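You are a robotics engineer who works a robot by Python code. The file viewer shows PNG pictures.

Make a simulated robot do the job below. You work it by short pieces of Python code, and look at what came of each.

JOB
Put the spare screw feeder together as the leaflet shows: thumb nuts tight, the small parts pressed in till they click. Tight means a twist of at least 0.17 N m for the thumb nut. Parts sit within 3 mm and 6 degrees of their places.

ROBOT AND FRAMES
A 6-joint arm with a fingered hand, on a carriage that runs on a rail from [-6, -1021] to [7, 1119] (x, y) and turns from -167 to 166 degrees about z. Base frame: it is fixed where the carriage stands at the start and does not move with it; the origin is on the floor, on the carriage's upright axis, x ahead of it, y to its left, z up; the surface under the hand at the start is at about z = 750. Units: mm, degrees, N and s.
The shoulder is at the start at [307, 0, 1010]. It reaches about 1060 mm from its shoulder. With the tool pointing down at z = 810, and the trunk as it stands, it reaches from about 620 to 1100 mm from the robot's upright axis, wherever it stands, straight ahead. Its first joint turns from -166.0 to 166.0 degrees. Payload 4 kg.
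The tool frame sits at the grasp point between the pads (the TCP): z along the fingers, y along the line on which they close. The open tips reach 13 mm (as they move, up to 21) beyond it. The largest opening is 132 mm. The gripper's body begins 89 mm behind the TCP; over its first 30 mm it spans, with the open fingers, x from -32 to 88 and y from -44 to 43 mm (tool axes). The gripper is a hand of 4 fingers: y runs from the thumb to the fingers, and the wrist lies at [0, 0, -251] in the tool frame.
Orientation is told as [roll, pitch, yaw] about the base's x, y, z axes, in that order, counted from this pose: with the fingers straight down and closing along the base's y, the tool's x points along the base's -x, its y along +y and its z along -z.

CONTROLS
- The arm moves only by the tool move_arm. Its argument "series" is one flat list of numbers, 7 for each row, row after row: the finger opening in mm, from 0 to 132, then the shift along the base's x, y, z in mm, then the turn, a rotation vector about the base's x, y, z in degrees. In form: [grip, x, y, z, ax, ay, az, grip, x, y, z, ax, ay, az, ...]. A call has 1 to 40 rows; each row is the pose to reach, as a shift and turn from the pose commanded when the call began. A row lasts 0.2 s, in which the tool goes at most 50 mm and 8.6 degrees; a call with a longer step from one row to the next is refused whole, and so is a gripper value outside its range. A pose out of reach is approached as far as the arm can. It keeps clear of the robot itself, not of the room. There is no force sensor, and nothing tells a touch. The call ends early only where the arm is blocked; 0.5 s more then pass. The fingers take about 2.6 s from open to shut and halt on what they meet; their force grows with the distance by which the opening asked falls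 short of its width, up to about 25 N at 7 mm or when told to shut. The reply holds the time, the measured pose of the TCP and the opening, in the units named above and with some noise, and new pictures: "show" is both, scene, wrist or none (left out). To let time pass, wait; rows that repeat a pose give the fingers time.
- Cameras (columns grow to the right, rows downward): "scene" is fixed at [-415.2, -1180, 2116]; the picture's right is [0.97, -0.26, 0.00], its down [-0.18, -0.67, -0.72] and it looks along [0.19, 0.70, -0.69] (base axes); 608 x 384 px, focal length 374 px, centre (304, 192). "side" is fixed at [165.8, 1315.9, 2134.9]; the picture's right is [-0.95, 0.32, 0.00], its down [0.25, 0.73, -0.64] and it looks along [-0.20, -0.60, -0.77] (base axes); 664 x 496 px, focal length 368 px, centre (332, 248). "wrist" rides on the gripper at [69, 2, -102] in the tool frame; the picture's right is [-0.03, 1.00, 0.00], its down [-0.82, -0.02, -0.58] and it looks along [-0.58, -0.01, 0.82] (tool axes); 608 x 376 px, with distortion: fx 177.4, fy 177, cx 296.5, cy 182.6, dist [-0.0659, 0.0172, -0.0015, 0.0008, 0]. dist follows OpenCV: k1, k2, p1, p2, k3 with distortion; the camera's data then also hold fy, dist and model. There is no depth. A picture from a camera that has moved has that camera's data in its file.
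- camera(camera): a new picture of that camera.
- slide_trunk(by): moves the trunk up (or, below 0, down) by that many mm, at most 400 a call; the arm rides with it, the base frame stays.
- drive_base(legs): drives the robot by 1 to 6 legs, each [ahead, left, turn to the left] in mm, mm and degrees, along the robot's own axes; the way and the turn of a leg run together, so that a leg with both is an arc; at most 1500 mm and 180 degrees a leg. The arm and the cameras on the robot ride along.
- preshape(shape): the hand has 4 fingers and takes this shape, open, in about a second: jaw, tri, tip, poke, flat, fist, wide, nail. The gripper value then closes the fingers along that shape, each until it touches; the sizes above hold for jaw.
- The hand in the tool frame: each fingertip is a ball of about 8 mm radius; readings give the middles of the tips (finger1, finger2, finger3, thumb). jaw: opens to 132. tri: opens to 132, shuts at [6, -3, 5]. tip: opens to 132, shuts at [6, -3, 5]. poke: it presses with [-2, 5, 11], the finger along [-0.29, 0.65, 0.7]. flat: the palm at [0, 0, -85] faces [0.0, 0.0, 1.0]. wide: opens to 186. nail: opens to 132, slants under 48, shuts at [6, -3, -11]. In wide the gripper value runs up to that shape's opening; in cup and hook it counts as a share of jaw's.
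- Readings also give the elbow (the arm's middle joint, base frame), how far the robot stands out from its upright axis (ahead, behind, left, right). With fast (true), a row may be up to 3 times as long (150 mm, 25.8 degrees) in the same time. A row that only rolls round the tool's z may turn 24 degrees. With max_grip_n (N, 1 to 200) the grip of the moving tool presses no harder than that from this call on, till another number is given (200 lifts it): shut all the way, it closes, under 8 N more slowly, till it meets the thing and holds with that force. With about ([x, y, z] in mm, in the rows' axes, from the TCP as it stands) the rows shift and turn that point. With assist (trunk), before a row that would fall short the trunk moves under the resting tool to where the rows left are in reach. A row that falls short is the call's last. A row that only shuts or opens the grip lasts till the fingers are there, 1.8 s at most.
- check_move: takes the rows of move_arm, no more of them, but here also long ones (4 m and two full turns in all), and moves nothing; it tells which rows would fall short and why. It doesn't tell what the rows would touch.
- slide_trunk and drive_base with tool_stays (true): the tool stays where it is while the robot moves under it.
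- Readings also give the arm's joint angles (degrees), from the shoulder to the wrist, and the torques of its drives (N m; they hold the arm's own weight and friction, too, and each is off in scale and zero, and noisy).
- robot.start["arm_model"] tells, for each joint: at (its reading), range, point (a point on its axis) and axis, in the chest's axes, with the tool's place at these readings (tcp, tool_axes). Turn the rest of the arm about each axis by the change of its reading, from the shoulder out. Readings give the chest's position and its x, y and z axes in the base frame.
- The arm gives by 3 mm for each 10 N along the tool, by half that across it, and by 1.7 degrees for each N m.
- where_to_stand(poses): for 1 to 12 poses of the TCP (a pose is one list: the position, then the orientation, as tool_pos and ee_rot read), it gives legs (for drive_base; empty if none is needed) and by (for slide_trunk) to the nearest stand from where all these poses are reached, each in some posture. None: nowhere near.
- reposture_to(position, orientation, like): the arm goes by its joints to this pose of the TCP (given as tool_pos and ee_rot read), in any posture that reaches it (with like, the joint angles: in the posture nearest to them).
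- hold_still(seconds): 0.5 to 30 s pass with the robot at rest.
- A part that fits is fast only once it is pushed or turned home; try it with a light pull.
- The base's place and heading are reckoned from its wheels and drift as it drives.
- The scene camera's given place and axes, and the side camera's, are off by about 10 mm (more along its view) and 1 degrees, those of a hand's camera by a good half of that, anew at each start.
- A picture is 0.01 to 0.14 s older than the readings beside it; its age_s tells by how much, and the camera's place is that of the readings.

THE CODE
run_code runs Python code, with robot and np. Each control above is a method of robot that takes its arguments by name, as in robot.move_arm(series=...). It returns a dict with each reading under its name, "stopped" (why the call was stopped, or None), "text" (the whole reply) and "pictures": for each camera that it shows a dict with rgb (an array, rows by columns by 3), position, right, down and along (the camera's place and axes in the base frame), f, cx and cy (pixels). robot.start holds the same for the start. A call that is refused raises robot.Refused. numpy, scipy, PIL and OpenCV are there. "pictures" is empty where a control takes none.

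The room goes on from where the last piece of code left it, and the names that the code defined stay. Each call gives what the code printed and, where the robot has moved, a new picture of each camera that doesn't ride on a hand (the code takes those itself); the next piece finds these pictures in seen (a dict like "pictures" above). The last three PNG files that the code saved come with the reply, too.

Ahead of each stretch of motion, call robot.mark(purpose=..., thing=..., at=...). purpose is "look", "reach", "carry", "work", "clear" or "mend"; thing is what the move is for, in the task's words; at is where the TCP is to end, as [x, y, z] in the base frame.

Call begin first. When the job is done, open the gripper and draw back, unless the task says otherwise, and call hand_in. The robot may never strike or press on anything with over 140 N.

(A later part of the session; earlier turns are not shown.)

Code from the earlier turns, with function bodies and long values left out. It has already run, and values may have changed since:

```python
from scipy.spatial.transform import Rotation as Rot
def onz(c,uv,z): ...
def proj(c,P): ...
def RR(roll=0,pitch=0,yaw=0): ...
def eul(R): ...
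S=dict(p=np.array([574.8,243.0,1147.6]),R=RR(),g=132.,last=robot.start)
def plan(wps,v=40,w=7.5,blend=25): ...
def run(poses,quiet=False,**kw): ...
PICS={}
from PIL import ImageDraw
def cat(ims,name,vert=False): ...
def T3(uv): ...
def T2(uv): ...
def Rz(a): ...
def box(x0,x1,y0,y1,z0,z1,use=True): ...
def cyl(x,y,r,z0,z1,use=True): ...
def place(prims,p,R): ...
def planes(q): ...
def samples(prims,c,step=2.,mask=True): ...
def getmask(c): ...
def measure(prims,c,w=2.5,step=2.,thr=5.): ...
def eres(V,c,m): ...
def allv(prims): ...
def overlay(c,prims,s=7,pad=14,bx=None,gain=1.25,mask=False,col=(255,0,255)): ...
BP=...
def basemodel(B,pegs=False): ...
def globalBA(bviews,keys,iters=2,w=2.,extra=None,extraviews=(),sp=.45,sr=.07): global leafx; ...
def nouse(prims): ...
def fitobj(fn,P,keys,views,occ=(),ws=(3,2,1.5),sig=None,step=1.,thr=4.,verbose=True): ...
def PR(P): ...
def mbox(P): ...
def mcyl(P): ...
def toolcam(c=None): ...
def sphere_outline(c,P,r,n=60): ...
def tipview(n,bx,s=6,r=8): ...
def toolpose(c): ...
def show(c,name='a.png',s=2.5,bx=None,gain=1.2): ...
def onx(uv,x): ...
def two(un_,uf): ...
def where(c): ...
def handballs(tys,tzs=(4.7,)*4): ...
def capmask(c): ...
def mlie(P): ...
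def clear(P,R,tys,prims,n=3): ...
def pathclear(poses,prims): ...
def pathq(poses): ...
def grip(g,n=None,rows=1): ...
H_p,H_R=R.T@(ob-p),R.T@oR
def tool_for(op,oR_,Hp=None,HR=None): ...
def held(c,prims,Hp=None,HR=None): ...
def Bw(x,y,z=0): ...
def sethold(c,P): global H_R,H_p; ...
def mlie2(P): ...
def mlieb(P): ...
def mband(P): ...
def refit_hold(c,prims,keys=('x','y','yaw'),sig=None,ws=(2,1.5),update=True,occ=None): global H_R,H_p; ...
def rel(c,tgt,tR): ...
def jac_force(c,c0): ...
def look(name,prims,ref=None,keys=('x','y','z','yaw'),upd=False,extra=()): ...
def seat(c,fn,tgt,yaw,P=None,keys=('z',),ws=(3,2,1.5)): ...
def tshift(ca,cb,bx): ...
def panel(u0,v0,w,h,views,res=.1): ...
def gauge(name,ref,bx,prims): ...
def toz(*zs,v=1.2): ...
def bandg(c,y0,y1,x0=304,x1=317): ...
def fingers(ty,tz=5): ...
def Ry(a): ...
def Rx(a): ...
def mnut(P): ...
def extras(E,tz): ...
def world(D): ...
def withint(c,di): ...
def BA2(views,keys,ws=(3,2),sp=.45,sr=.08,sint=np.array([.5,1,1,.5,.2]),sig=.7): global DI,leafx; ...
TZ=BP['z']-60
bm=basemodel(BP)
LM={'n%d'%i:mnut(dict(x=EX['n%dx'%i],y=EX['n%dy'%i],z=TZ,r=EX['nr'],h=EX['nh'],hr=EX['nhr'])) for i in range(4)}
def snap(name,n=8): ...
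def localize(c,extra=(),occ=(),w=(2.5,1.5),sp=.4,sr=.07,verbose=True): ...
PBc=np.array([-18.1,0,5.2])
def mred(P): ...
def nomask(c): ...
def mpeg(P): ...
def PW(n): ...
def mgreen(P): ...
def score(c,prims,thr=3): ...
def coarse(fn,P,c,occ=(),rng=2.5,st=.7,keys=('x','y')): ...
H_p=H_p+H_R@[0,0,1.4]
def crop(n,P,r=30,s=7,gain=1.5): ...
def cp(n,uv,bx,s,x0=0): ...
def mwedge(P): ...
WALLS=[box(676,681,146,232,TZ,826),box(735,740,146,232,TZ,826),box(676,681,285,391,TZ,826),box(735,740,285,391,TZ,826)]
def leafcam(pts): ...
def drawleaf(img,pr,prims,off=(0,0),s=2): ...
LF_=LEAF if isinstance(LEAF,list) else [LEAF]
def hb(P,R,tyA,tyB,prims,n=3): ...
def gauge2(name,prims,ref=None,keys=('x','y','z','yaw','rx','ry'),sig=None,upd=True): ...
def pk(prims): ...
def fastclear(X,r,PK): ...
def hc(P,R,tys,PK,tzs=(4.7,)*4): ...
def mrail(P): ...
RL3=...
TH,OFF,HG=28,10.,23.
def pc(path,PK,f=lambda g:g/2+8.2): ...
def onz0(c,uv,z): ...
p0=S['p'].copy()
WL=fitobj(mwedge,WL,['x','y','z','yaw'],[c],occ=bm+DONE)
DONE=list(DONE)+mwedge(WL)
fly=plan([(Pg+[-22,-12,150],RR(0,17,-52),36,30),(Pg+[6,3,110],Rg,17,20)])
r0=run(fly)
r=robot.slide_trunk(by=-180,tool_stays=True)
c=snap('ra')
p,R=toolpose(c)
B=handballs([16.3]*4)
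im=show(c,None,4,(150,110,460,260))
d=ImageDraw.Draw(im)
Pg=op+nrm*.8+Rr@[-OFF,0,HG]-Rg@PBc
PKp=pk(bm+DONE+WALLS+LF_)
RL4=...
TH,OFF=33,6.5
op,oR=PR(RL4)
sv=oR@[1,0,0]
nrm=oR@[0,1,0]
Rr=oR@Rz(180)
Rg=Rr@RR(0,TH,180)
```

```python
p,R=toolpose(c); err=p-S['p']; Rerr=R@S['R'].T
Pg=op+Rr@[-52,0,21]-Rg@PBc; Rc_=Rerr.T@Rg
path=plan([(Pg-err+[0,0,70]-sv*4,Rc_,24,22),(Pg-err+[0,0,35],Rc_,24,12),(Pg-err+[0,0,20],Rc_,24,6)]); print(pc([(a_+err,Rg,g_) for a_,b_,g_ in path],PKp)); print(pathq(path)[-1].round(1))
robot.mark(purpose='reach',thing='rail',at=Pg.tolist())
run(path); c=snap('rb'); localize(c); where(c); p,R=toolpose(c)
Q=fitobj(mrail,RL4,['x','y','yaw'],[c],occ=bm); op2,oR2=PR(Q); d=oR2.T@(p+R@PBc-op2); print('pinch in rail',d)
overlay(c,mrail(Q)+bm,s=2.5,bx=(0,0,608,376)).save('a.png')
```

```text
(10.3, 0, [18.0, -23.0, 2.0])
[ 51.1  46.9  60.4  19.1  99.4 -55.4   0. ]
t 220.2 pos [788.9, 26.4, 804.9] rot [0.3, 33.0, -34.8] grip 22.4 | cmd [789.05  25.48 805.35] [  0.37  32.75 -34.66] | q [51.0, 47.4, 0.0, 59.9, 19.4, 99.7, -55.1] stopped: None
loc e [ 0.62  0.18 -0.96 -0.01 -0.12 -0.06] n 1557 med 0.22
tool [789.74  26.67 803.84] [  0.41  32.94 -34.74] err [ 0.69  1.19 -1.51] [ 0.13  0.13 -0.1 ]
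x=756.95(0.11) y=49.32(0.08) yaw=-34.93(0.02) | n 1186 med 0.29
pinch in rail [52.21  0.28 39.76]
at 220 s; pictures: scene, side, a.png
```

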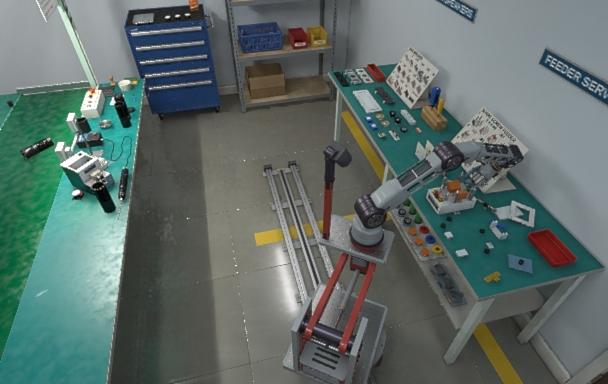

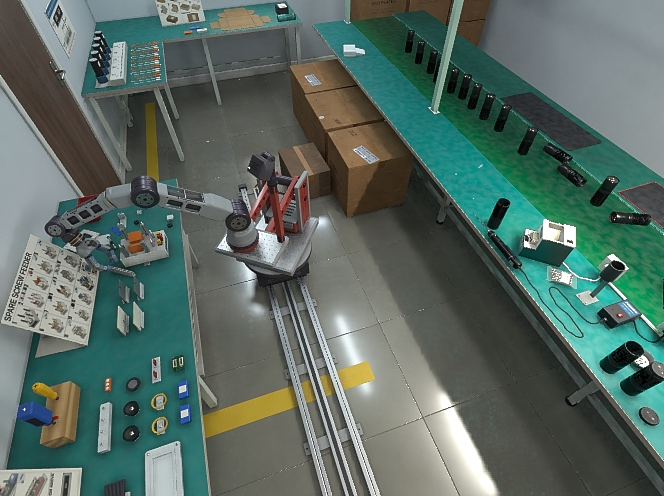

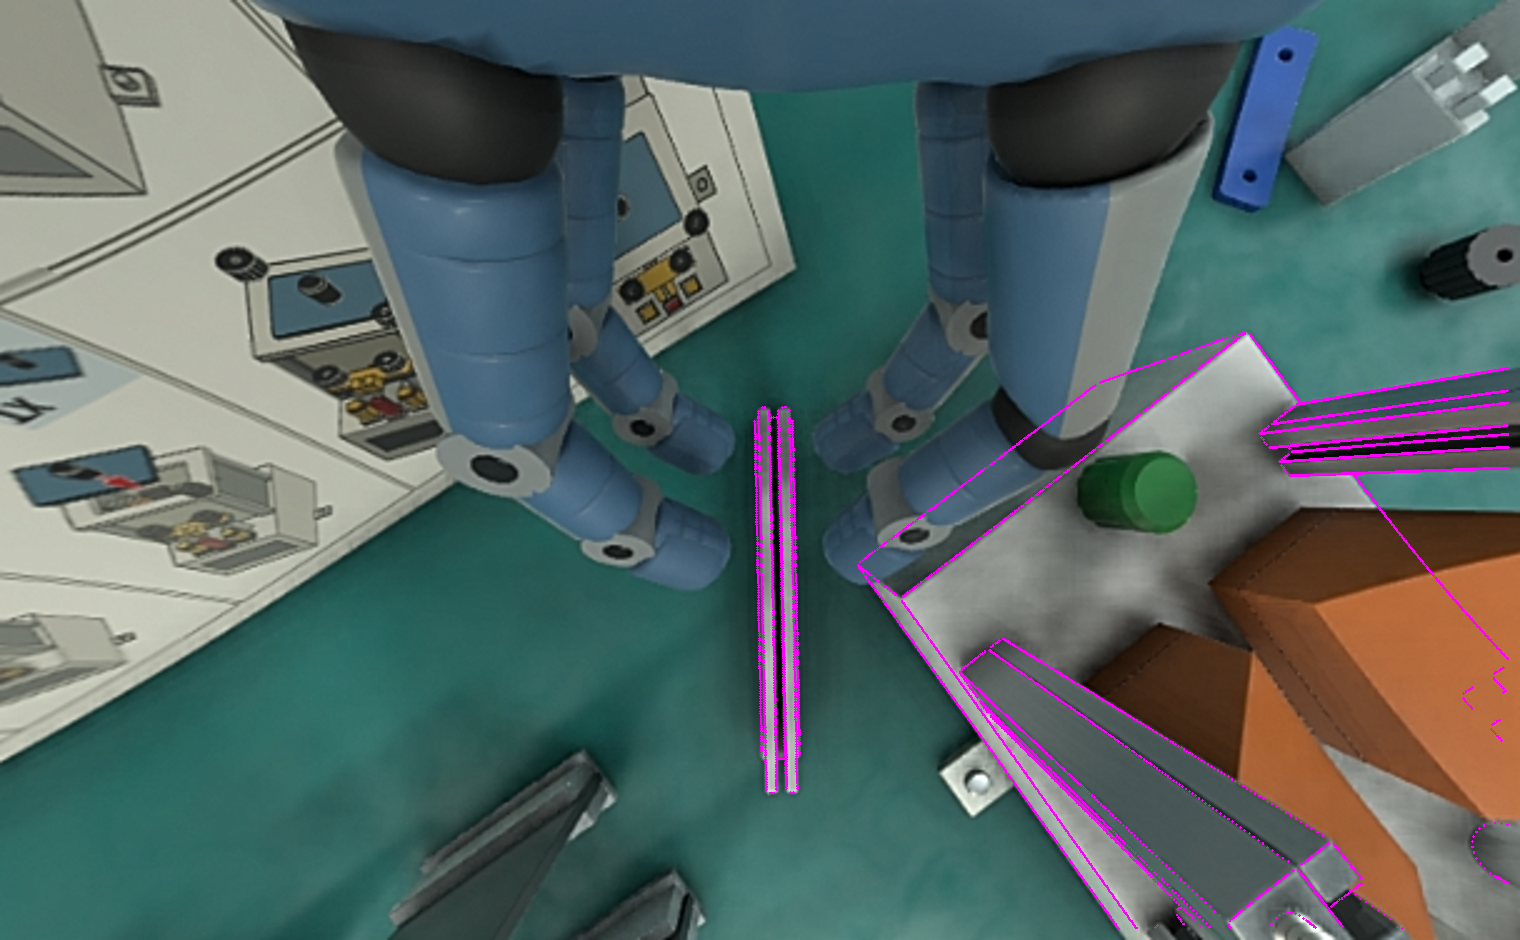

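```python
run(plan([(S['p']+[0,0,-18.5]-nrm*.2,None,24,4.5)]),quiet=True)
grip(0,12)
robot.mark(purpose='work',thing='rail',at=(S['p']+nrm*22).tolist())
run(plan([(S['p']+nrm*22+[0,0,-.5],None,0,4.5)]))
c=snap('rc'); localize(c,occ=mrail(dict(Q,x=Q['x']+nrm[0]*22,y=Q['y']+nrm[1]*22))); where(c); p,R=toolpose(c)
Q2=dict(Q,x=Q['x']+nrm[0]*21.5,y=Q['y']+nrm[1]*21.5,rx=0,ry=0)
Q2=fitobj(mrail,Q2,['x','y','yaw'],[c],occ=bm,ws=(5,3,2,1.5)); op2,oR2=PR(Q2); print('pinch in rail',oR2.T@(p+R@PBc-op2))
overlay(c,mrail(Q2)+bm,s=2.5,bx=(0,0,608,376)).save('a.png')
```

```text
t 223.0 pos [789.7, 28.3, 785.7] rot [0.3, 33.0, -34.8] grip 1.6 | cmd [788.93  25.31 786.85] [  0.37  32.75 -34.66] | q [50.9, 48.2, 0.0, 61.1, 19.3, 97.8, -55.7] stopped: None
tips [[18.3, 5.0, 4.9], [-17.9, 8.9, 4.8], [-17.6, -11.9, 5.3], [17.8, -5.4, 4.4]]
t 224.4 pos [801.2, 44.4, 786.6] rot [0.0, 33.0, -34.8] grip 1.2 | cmd [801.5   43.37 786.35] [  0.37  32.75 -34.66] | q [49.5, 50.5, 0.0, 56.8, 19.7, 99.4, -53.8] stopped: None
loc e [ 0.41  0.79 -0.2  -0.05 -0.1   0.18] n 1491 med 0.16
tool [801.46  44.67 786.1 ] [  0.    32.88 -34.62] err [-0.04  1.3  -0.25] [-0.18  0.28  0.24]
x=768.22(0.18) y=66.51(0.12) yaw=-33.05(0.06) | n 340 med 0.68
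pinch in rail [52.15 -0.52 22.04]
at 225 s; pictures: scene, side, a.png
```

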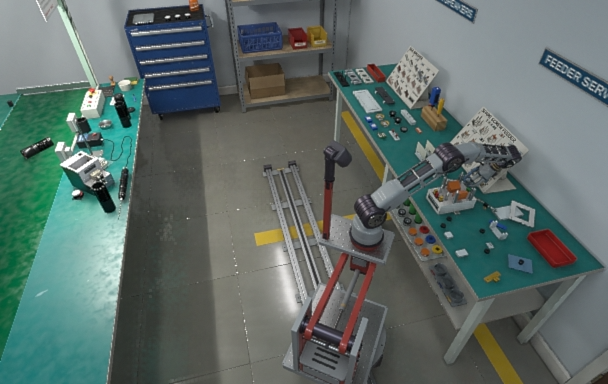

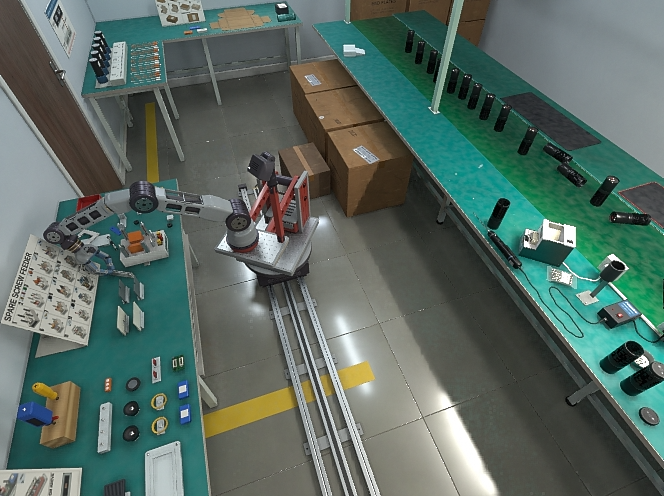

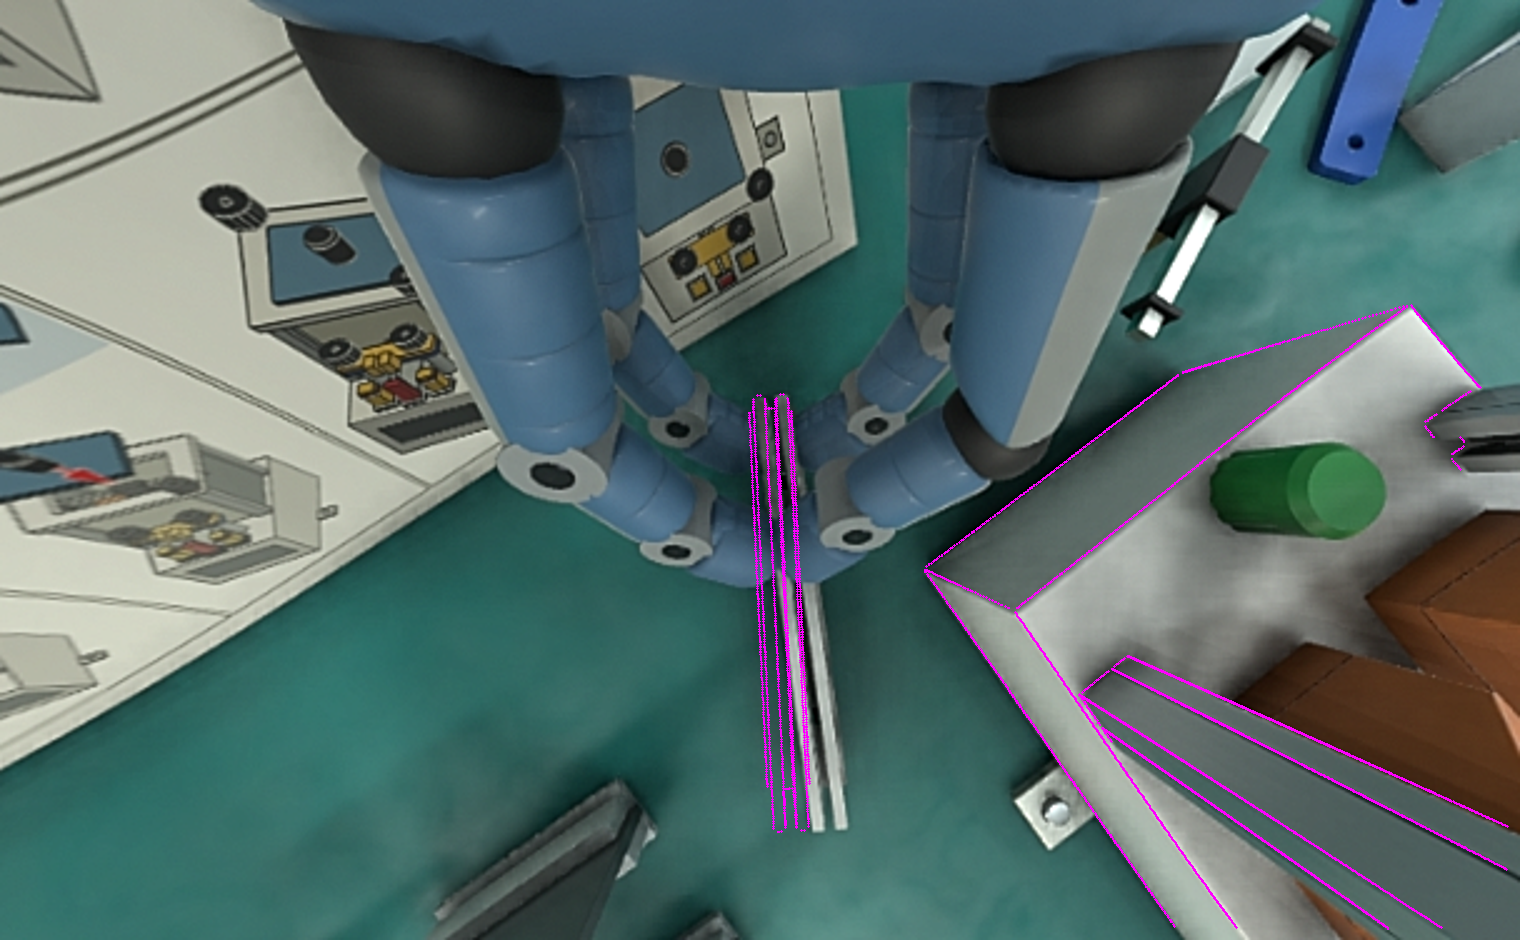

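```python
def fingerprims(c,tips=None):
    """boxes round the finger links, as occluders"""
    p,R=toolpose(c); tips=np.array(c['tips'] if tips is None else tips); out=[]
    for t in tips:
        J,r=fingers(max(abs(t[1]),5),t[2]); sy=np.sign(t[1]); x=18*np.sign(t[0])
        for k in range(3):
            a=np.array([x,sy*J[k][0],J[k][1]]);b=np.array([x,sy*J[k+1][0],J[k+1][1]]); u=(b-a)/np.linalg.norm(b-a); v=np.array([1.,0,0]); w=np.cross(u,v); rr=r[k+1]+2
            q=box(-rr,rr,-rr,rr,-r[k]-1,np.linalg.norm(b-a)+3,use=False); out+=place([q],p+R@a,R@np.c_[v,w,u])
    return out
pin=p+R@PBc; yw=-27.5; ctr=pin-Rz(yw)@[52,0,0]
Q2=fitobj(mrail,dict(Q,x=ctr[0],y=ctr[1],yaw=yw,rx=0,ry=0),['x','y','yaw'],[c],occ=bm+fingerprims(c),ws=(4,3,2,1.5)); op2,oR2=PR(Q2); print('pinch in rail',oR2.T@(pin-op2))
overlay(c,mrail(Q2)+fingerprims(c),s=4).save('a.png')
Rr=oR2@Rz(180); Rg=Rr@RR(0,TH,180); print([hc(op2+Rr@[-o_,0,23]-Rg@PBc,Rg,18,PKp)[0] for o_ in(45,35,25,15,6.5)],[hc(op2+Rr@[-6.5,0,23+dz]-Rg@PBc,Rg,12,PKp)[0] for dz in(0,10,30,50,70)])
```

```text
x=764.84(0.25) y=61.98(0.13) yaw=-27.90(0.03) | n 594 med 0.22
pinch in rail [52.76  0.4  22.04]
[16.5, 8.4, 3.1, 2.4, 5.1] [7.9, 13.3, 14.2, 18.5, 20.1]
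at 225 s; pictures: a.png
```

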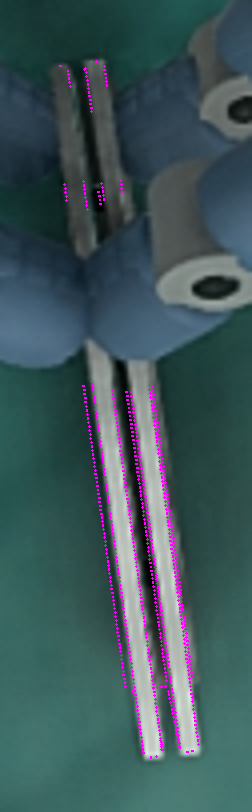

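```python
grip(22)
c=snap('rd'); localize(c,occ=mrail(Q2)); where(c); p,R=toolpose(c); err=p-S['p']; Rerr=R@S['R'].T
Q3=fitobj(mrail,Q2,['x','y','yaw'],[c],occ=bm+fingerprims(c),ws=(3,2,1.5)); op,oR=PR(Q3); Rr=oR@Rz(180); Rg=Rr@RR(0,TH,180); Rc_=Rerr.T@Rg; nrm=oR@[0,1,0]
PB=lambda o_,h: op+Rr@[-o_,0,h]-Rg@PBc
path=plan([(PB(36,30)-err+nrm*.8,Rc_,22,7),(PB(16,31)-err+nrm*.8,Rc_,22,7),(PB(6.5,23)-err,Rc_,22,4.5)]); print(pc([(a_+err,Rg,g_) for a_,b_,g_ in path],PKp))
robot.mark(purpose='reach',thing='rail',at=PB(6.5,23).tolist())
run(path); c=snap('re'); localize(c,occ=mrail(Q3)); where(c); p,R=toolpose(c)
Q4=fitobj(mrail,Q3,['x','y','yaw'],[c],occ=bm+fingerprims(c)); op,oR=PR(Q4); print('pinch in rail',oR.T@(p+R@PBc-op))
overlay(c,mrail(Q4)+bm,s=2.5,bx=(0,0,608,376)).save('a.png')
```

```text
t 225.6 pos [802.2, 44.7, 785.4] rot [0.3, 33.0, -34.6] grip 23.1 | cmd [801.5   43.37 786.35] [  0.37  32.75 -34.66] | q [49.6, 50.5, 0.0, 56.9, 19.9, 99.2, -53.9] stopped: None
tips [[18.2, 17.9, 3.9], [-18.1, 18.8, 5.9], [-18.1, -19.6, 5.7], [18.0, -18.5, 5.3]]
loc e [ 0.15  0.3  -0.67 -0.1  -0.08  0.04] n 1230 med 0.14
tool [802.59  45.11 784.59] [  0.25  32.89 -34.61] err [ 1.09  1.74 -1.76] [-0.    0.17  0.11]
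x=766.44(0.63) y=62.67(0.34) yaw=-27.98(0.03) | n 752 med 0.35
(5.1, 0, [18.0, -39.0, -25.0])
t 227.8 pos [760.6, 63.9, 788.9] rot [-0.2, 32.9, -28.4] grip 22.9 | cmd [760.19  63.67 788.85] [  0.1   32.85 -28.04] | q [46.5, 45.1, 0.0, 66.7, 17.7, 96.0, -58.4] stopped: None
loc e [ 0.24  1.24 -0.    0.11 -0.02 -0.09] n 878 med 0.25
tool [760.01  65.19 788.09] [ -0.    32.91 -28.35] err [-0.18  1.52 -0.76] [-0.05  0.09 -0.26]
x=765.91(0.82) y=62.41(0.44) yaw=-28.05(0.03) | n 942 med 0.3
pinch in rail [ 5.85 -0.38 24.02]
at 228 s; pictures: scene, side, a.png
```

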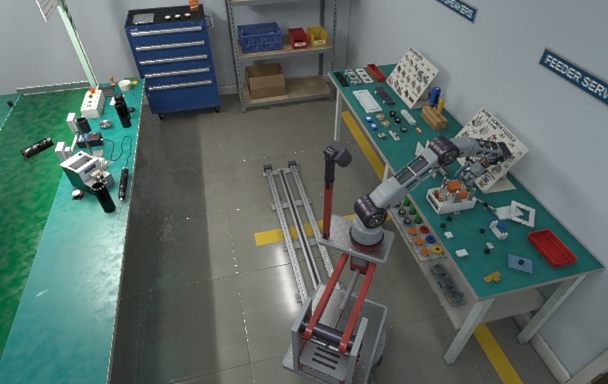

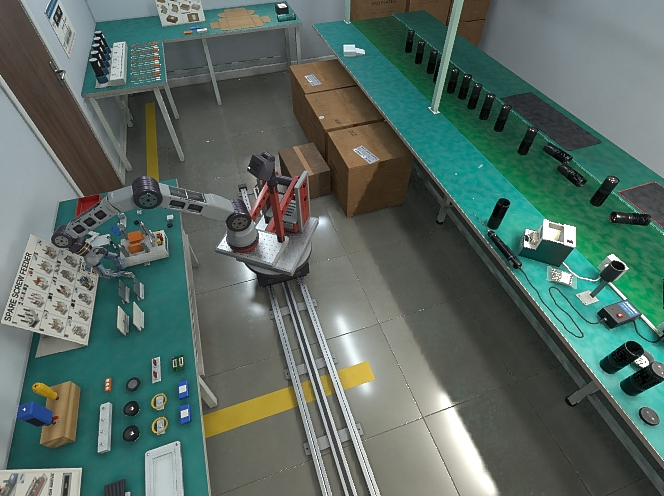

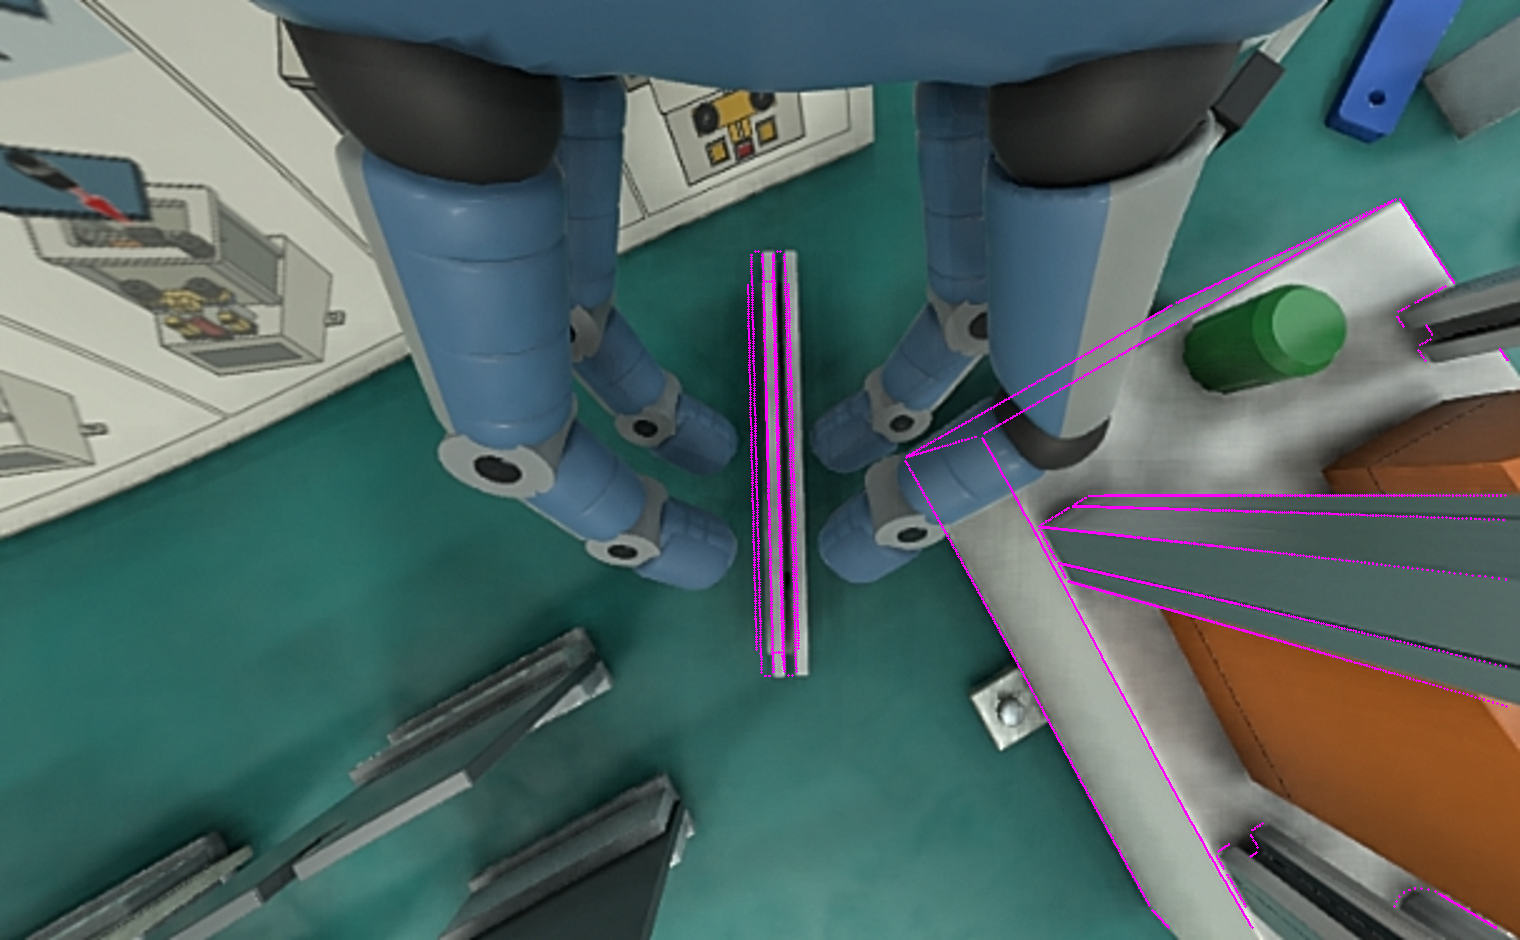

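```python
Q5=fitobj(mrail,dict(Q4,x=Q4['x']-3.2*nrm[0],y=Q4['y']-3.2*nrm[1]),['x','y','yaw'],[c],occ=bm+fingerprims(c),ws=(1.5,1.5)); op,oR=PR(Q5); d=oR.T@(p+R@PBc-op); print('pinch in rail',d)
Q6=fitobj(mrail,Q5,['x','y','yaw','a','b','g','fb'],[c],occ=bm+fingerprims(c),ws=(1.5,1.5),sig=dict(a=1))
cat([overlay(c,mrail(Q5),s=6),show(c,None,6,(285,90,340,280),1.6)],'a.png')
print(hc(p-nrm*d[1]-[0,0,1],R,19,PKp),hc(p-nrm*d[1]-[0,0,1],R,16,PKp))
```

```text
x=764.26(0.13) y=59.42(0.07) yaw=-28.05(0.02) | n 987 med 0.21
pinch in rail [ 5.9   3.03 24.02]
x=764.27(0.11) y=59.42(0.06) yaw=-28.06(0.02) a=130.82(0.24) b=10.53(0.04) g=3.27(0.04) fb=13.95(0.08) | n 1010 med 0.18
(3.0, 0, [18.0, -39.0, -25.0]) (4.5, 0, [18.0, -37.0, -24.0])
at 228 s; pictures: a.png
```

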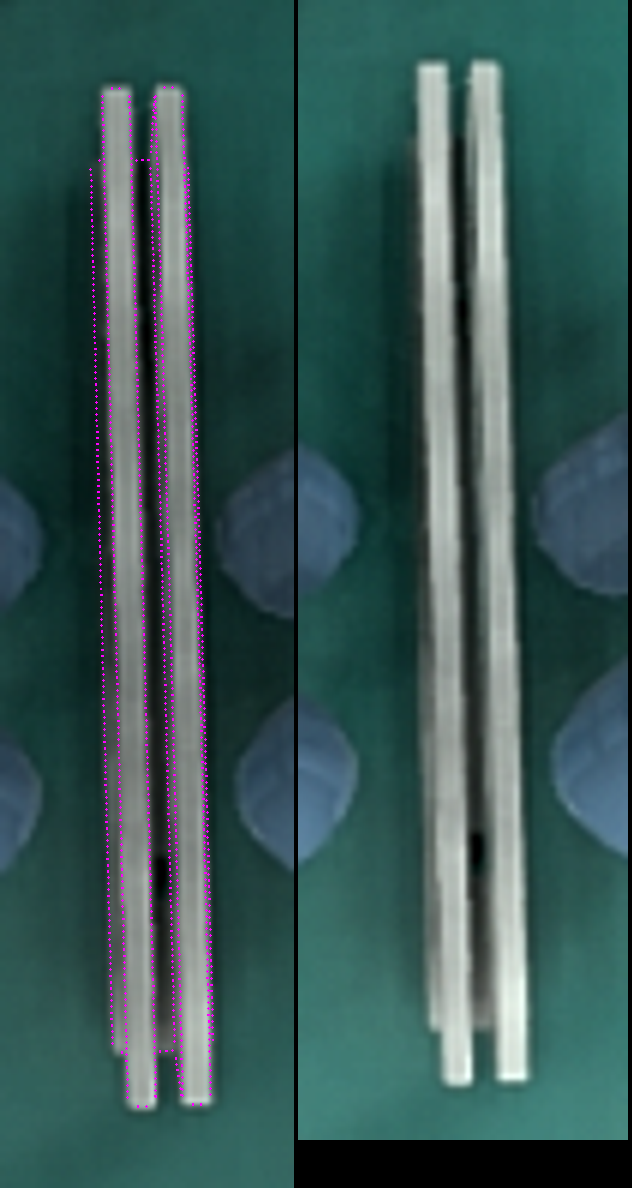

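```python
for uv in((285+(477-298)/6,90+852/6),(285+(463-298)/6,90+310/6)): print('hole',oR.T@(onz(c,np.array([607,375])-np.array(uv)+.5,TZ+8)-op))
run(plan([(S['p']-nrm*2.9+[0,0,-1.1]+oR@[.5,0,0],None,18,2)]),quiet=True)
grip(0,22)
c=snap('rf'); localize(c,occ=mrail(Q5)); where(c); p,R=toolpose(c); FP=fingerprims(c)
Q7=fitobj(mrail,dict(Q5,a=130.6,z=TZ+.8,rx=0,ry=0),['x','y','z','yaw','rx','ry'],[c],occ=bm+FP,ws=(2,1.5,1.5),sig=dict(z=.5,rx=2,ry=.5)); sethold(c,Q7); op,oR=PR(Q7); print('pinch in rail',oR.T@(p+R@PBc-op))
RAILM=mrail(dict(Q7,x=0,y=0,z=0,yaw=0,rx=0,ry=0))
robot.mark(purpose='carry',thing='rail',at=(Bw(-14.85-OFF,0,HG)-RR(0,TH,180)@PBc).tolist())
run(plan([(S['p']+[0,0,8],None,0,4),(S['p']+[0,0,30]+nrm*2,None,0,9)]))
c2=snap('rg'); localize(c2,occ=held(c2,RAILM)); 
cat([overlay(c,mrail(Q7),s=5,bx=(280,85,350,285)),overlay(c2,held(c2,RAILM),s=5,bx=(280,85,350,285)),show(c2,None,2,(100,0,500,376))],'a.png'); print(c2['tips'])
```

```text
hole [-40.04  -0.28   8.  ]
hole [38.74 -0.36  8.  ]
t 230.1 pos [759.5, 62.6, 786.4] rot [-0.2, 32.9, -28.4] grip 2.0 | cmd [759.27  60.88 787.75] [  0.1   32.85 -28.04] | q [46.8, 45.0, 0.0, 67.3, 17.6, 95.8, -58.7] stopped: None
tips [[18.0, 6.3, 3.6], [-17.6, 11.2, 5.0], [-17.6, -11.3, 5.1], [17.4, -3.8, 4.3]]
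loc e [-0.03  0.08 -0.44 -0.01 -0.1   0.07] n 941 med 0.19
tool [758.84  62.37 786.12] [ -0.16  32.78 -28.29] err [-0.43  1.49 -1.63] [-0.23  0.03 -0.1 ]
x=764.14(0.14) y=59.65(0.08) z=750.00(0.27) yaw=-27.93(0.02) rx=-0.23(0.11) ry=0.18(0.49) | n 750 med 0.24
hold [-24.56   0.2   27.14] [  0.26 -32.59  -0.31]
pinch in rail [ 6.37 -0.26 21.97]
t 231.5 pos [760.4, 63.2, 817.4] rot [-0.2, 32.8, -28.4] grip 2.7 | cmd [760.21  62.64 817.75] [  0.1   32.85 -28.04] | q [46.6, 43.8, 0.0, 64.7, 17.8, 99.2, -57.4] stopped: None
loc e [-0.04  1.66 -0.48  0.01 -0.07 -0.01] n 1800 med 0.19
[[18.2, 5.8, 2.7], [-18.4, 10.0, 3.7], [-17.5, -10.5, 4.1], [17.3, -3.7, 2.9]]
at 232 s; pictures: scene, side, a.png
```

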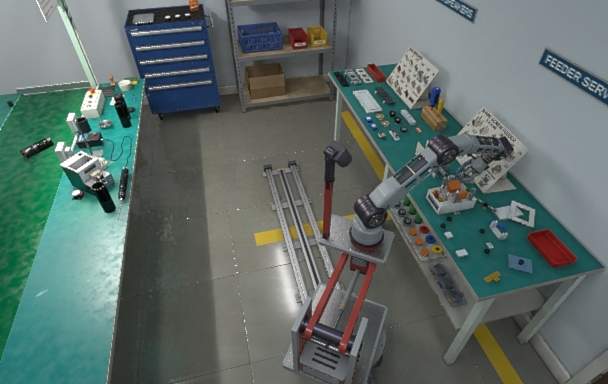

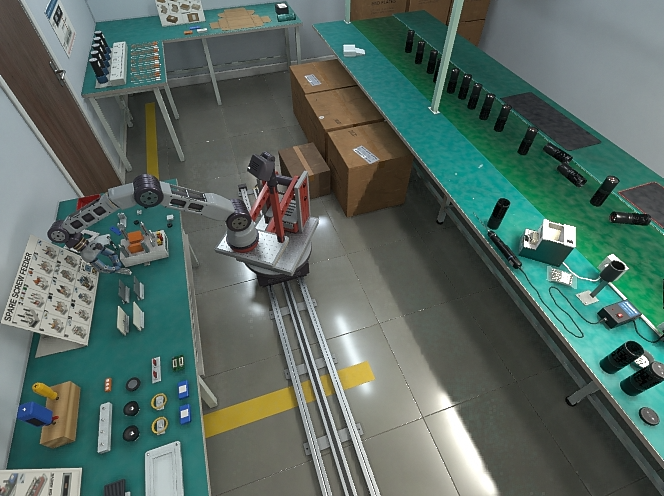

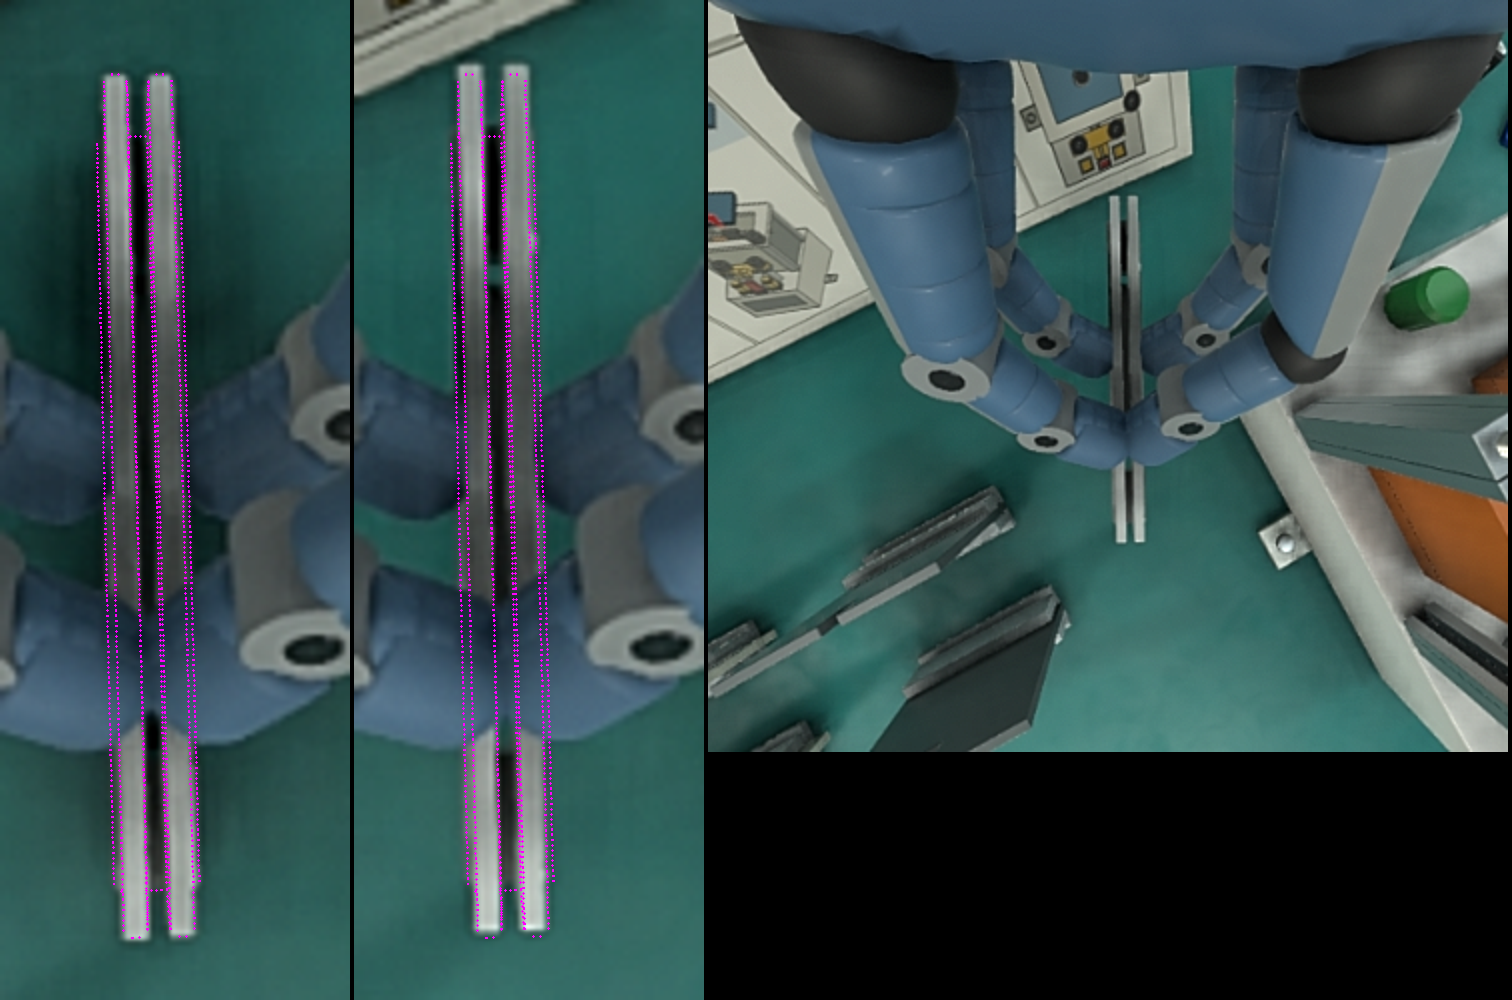

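```python
def refit_pin(c,prims,pin,sig=None,update=True,ws=(2,1.5,1.5),keys=('x','y','z','yaw','rx','ry'),occ=None):
    """turns about the pinch point (tool frame), small shifts"""
    global H_p,H_R
    p,R=toolpose(c); op,oR=p+R@H_p,R@H_R; pv=oR.T@(p+R@np.array(pin)-op)
    def fn(P):
        dp,dR=PR(P); return place(prims,op+oR@(dp+pv-dR@pv),oR@dR)
    P=fitobj(fn,dict(x=0,y=0,z=0,rx=0,ry=0,yaw=0),list(keys),[c],(bm+DONE if occ is None else occ)+fingerprims(c),ws=ws,sig=sig or dict(x=.05,y=.4,z=.3,rx=1.,ry=3,yaw=2))
    if update: dp,dR=PR(P); H_p=H_p+H_R@(dp+pv-dR@pv); H_R=H_R@dR
    return P
Hp0,HR0=H_p.copy(),H_R.copy()
refit_pin(c2,RAILM,PBc); print(eul((toolpose(c2)[1]@H_R)@np.diag([-1,1,-1])))
tgt=Bw(-14.85,0,0); tR=Rz(BP['yaw']+180)
Pt,Rt=tool_for(tgt,tR,Hp0,HR0); print(Pt,eul(Rt)); p0=S['p'].copy()
wps=[(p0+[2,3,50],None,None,22),(p0+[-5,-5,125],RR(0,33,-42),None,30),([700,0,955],RR(0,33,-110),None,40),(Pt+[4,3,108],RR(0,33,-168),None,30),(Pt+[0,0,88],Rt,None,12),(Pt+[0,0,70],Rt,None,8)]
path=plan(wps,w=8.2); print(len(path),pc(path,PKp)); print(pathq(path)[[0,8,14,20,-1]].round(1))
rv=allv(RAILM); pts=np.array([[s_,0,0] for s_ in np.linspace(-65,65,27)])
print(min(fastclear(P+(R@H_p)+pts@(R@H_R).T,np.full(27,7.),PKp)[0] for P,R,g in path))
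```

```text
x=0.00(0.05) y=0.13(0.02) z=0.29(0.22) yaw=-0.26(0.02) rx=0.49(0.13) ry=-2.69(0.22) | n 653 med 0.17
[  0.3   -2.5  -28.27]
[637.3  -44.15 845.97] [  0.11  32.59 179.51]
25 (20.6, 10, [18.0, -37.0, -39.0])
[[ 46.7  43.2  62.4  18.  102.  -56.9   0. ]
 [ 55.5  22.7  80.5  30.9  89.1 -23.3   0. ]
 [ 59.9   2.8 106.5  34.7  61.    9.2   0. ]
 [ 52.2 -12.5 122.3   9.7  38.1  73.    0. ]
 [ 47.5 -11.5 127.1  -5.6  32.1  99.3   0. ]]
12.604890356889328
at 232 s; pictures: none, as the robot has not moved
```

```python
run(path)
c=snap('rh'); localize(c,occ=held(c,RAILM)+fingerprims(c)); where(c); refit_pin(c,RAILM,PBc); rel(c,tgt,tR); print(c['tips'])
overlay(c,held(c,RAILM)+bm+DONE+LM['pegs']+fingerprims(c),s=3.5,bx=(130,40,490,340)).save('a.png')
```

```text
t 236.9 pos [636.4, -43.7, 915.0] rot [-0.2, 33.0, 179.7] grip 2.7 | cmd [637.3  -44.15 915.97] [  0.11  32.59 179.51] | q [47.5, -11.5, 0.0, 127.5, -5.0, 31.2, 98.6] stopped: None
loc e [ 0.73  0.01  0.02 -0.   -0.06  0.03] n 567 med 0.15
tool [637.65 -42.51 914.71] [ -0.19  33.   179.77] err [ 0.35  1.64 -1.26] [ 0.25 -0.41  0.43]
x=0.01(0.05) y=0.10(0.02) z=-0.05(0.22) yaw=-0.00(0.02) rx=-0.52(0.11) ry=-0.39(0.21) | n 719 med 0.19
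part rel target [-0.59  1.51 68.62] rot [0.29 2.67 0.18]
[[18.2, 5.8, 2.7], [-18.4, 10.0, 3.7], [-17.5, -10.5, 4.1], [17.3, -3.7, 2.9]]
at 237 s; pictures: scene, side, a.png
```

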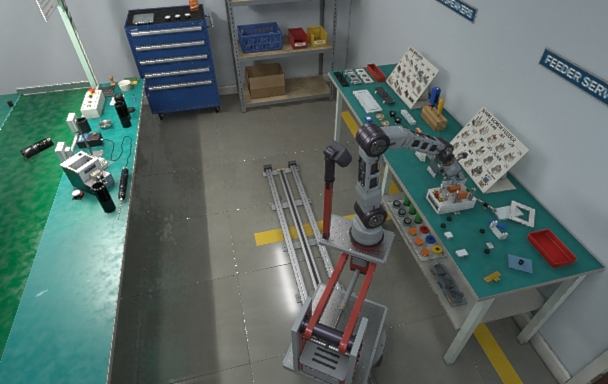

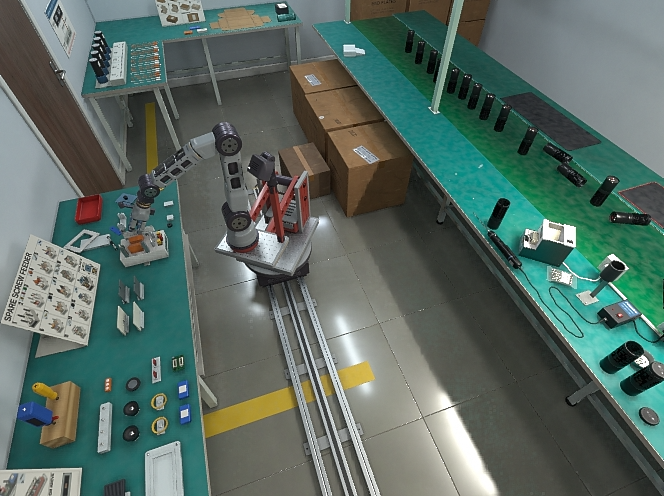

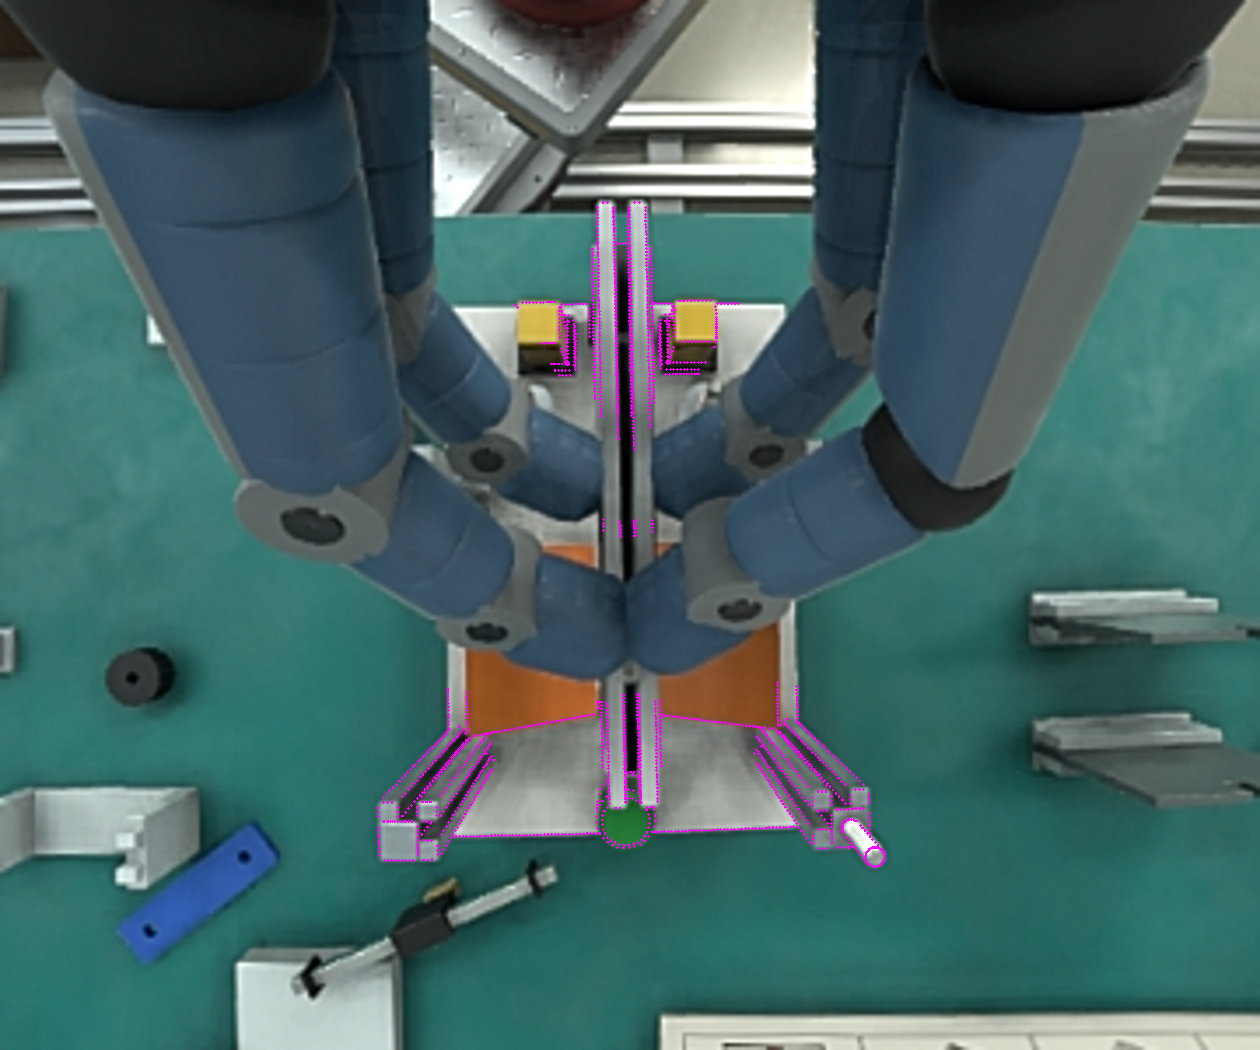

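```python
p,R=toolpose(c); err=p-S['p']; Rerr=R@S['R'].T
tR2=Ry(1.0)@tR; Pt,Rt=tool_for(tgt,tR2); Rc_=Rerr.T@Rt; P0=Pt-err*[1,1,0]; zh=Pt[2]; print(Pt,eul(Rt))
PKo=pk(bm+DONE)
for dz in(0,2,4,6,10,20,30,45): print(dz,hc(Pt+[0,0,dz],Rt,[5,10.5,10.5,5],PKo,(3,4,4,3)),hc(Pt+[0,0,dz],Rt,15,PKo))
run(plan([(P0+[1,0,48],Rc_,None,6),(P0+[1,0,33],Rc_,None,4)]))
c=snap('ri'); localize(c,occ=held(c,RAILM)+fingerprims(c)); where(c); refit_pin(c,RAILM,PBc); rel(c,tgt,tR); print(c['tips'])
overlay(c,held(c,RAILM)+bm+DONE+LM['pegs']+fingerprims(c),s=3.5,bx=(130,40,490,340)).save('a.png')
```

```text
[637.19 -43.86 846.28] [  0.16  34.67 179.79]
0 (-0.2, 34, [-18.0, 36.0, -34.0]) (-0.2, 4, [18.0, -39.0, -35.0])
2 (0.6, 34, [-18.0, 36.0, -34.0]) (1.0, 4, [18.0, -39.0, -35.0])
4 (1.6, 34, [-18.0, 34.0, -28.0]) (2.4, 4, [18.0, -39.0, -35.0])
6 (2.1, 34, [-18.0, 34.0, -28.0]) (2.6, 3, [-18.0, -38.0, -29.0])
10 (4.0, 34, [-18.0, 34.0, -28.0]) (2.6, 3, [-18.0, -38.0, -29.0])
20 (4.8, 3, [-18.0, -34.0, -28.0]) (2.6, 3, [-18.0, -38.0, -29.0])
30 (6.5, 3, [-18.0, -32.0, -22.0]) (3.9, 3, [-18.0, -36.0, -24.0])
45 (12.6, 3, [-18.0, -28.0, -11.0]) (9.4, 3, [-18.0, -32.0, -12.0])
t 238.8 pos [638.1, -43.5, 877.0] rot [0.1, 34.3, 179.6] grip 2.7 | cmd [637.83 -45.5  879.28] [  0.47  34.27 179.53] | q [47.2, -9.6, 0.0, 132.5, -8.5, 23.1, 102.4] stopped: None
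loc e [ 0.72  0.02  0.64 -0.05 -0.05  0.  ] n 759 med 0.18
tool [638.71 -43.29 877.27] [  0.18  34.37 179.62] err [ 0.88  2.21 -2.01] [ 0.23 -0.1   0.24]
x=0.01(0.05) y=-0.01(0.02) z=0.03(0.23) yaw=-0.00(0.02) rx=-0.10(0.11) ry=-0.00(0.23) | n 725 med 0.19
part rel target [ 1.33  0.63 31.04] rot [ 0.08  1.3  -0.19]
[[18.2, 5.8, 2.7], [-18.4, 10.0, 3.7], [-17.5, -10.5, 4.1], [17.3, -3.7, 2.9]]
at 239 s; pictures: scene, side, a.png
```

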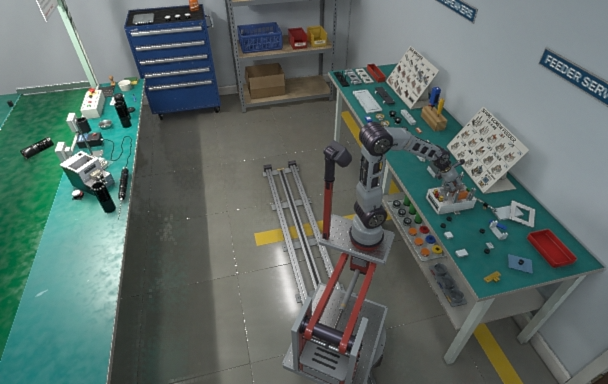

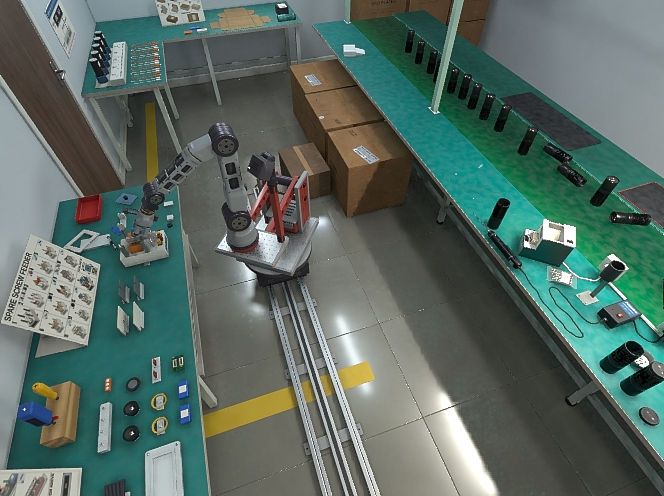

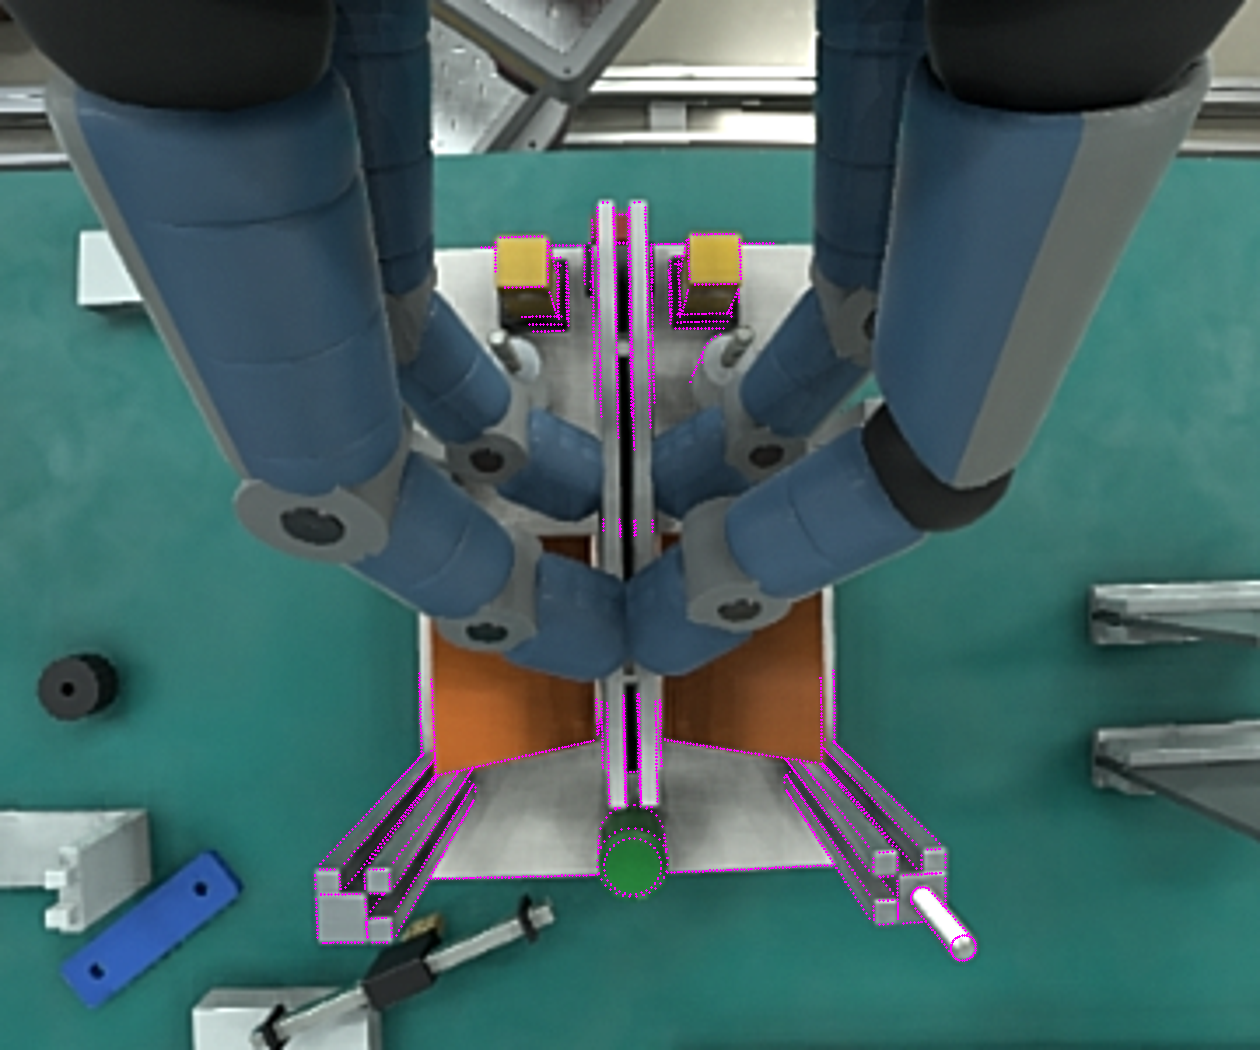

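```python
def gpin(name,prims,pin,ref=None,**kw):
    c=snap(name); localize(c,occ=held(c,prims)+fingerprims(c),verbose=False); refit_pin(c,prims,pin,**kw)
    p,R=toolpose(c); d=p+R@H_p-tgt; a=np.degrees(Rot.from_matrix(R@H_R@tR.T).as_rotvec())
    print(name,'cmd',round(S['p'][2]-zh,2),'rel',d,'rot',a,'F',jac_force(c,ref) if ref is not None else '',c['tips']); return c,d,a
P0=P0+[-.1,-.6,0]; Rc_=Rz(.15)@Ry(-.2)@S['R']
run(plan([(P0+[.7,0,18],Rc_,None,3.5),(P0+[0,0,11.5],Rc_,None,2.5)]),quiet=True)
c5,d,a=gpin('rj',RAILM,PBc,PICS['ri'])
overlay(c5,held(c5,RAILM)+bm+DONE+LM['pegs']+fingerprims(c5),s=5,bx=(220,70,400,290)).save('a.png')
```

```text
x=0.04(0.10) y=0.04(0.02) z=0.11(0.25) yaw=-0.03(0.02) rx=0.53(0.15) ry=-0.12(0.26) | n 650 med 0.23
rj cmd 11.5 rel [ 0.44 -0.53  8.93] rot [-0.6   0.95 -0.24] F [-0.01 -0.61  0.43] [[18.2, 5.8, 2.7], [-18.4, 10.0, 3.7], [-17.5, -10.5, 4.1], [17.3, -3.7, 2.9]]
at 241 s; pictures: scene, side, a.png
```

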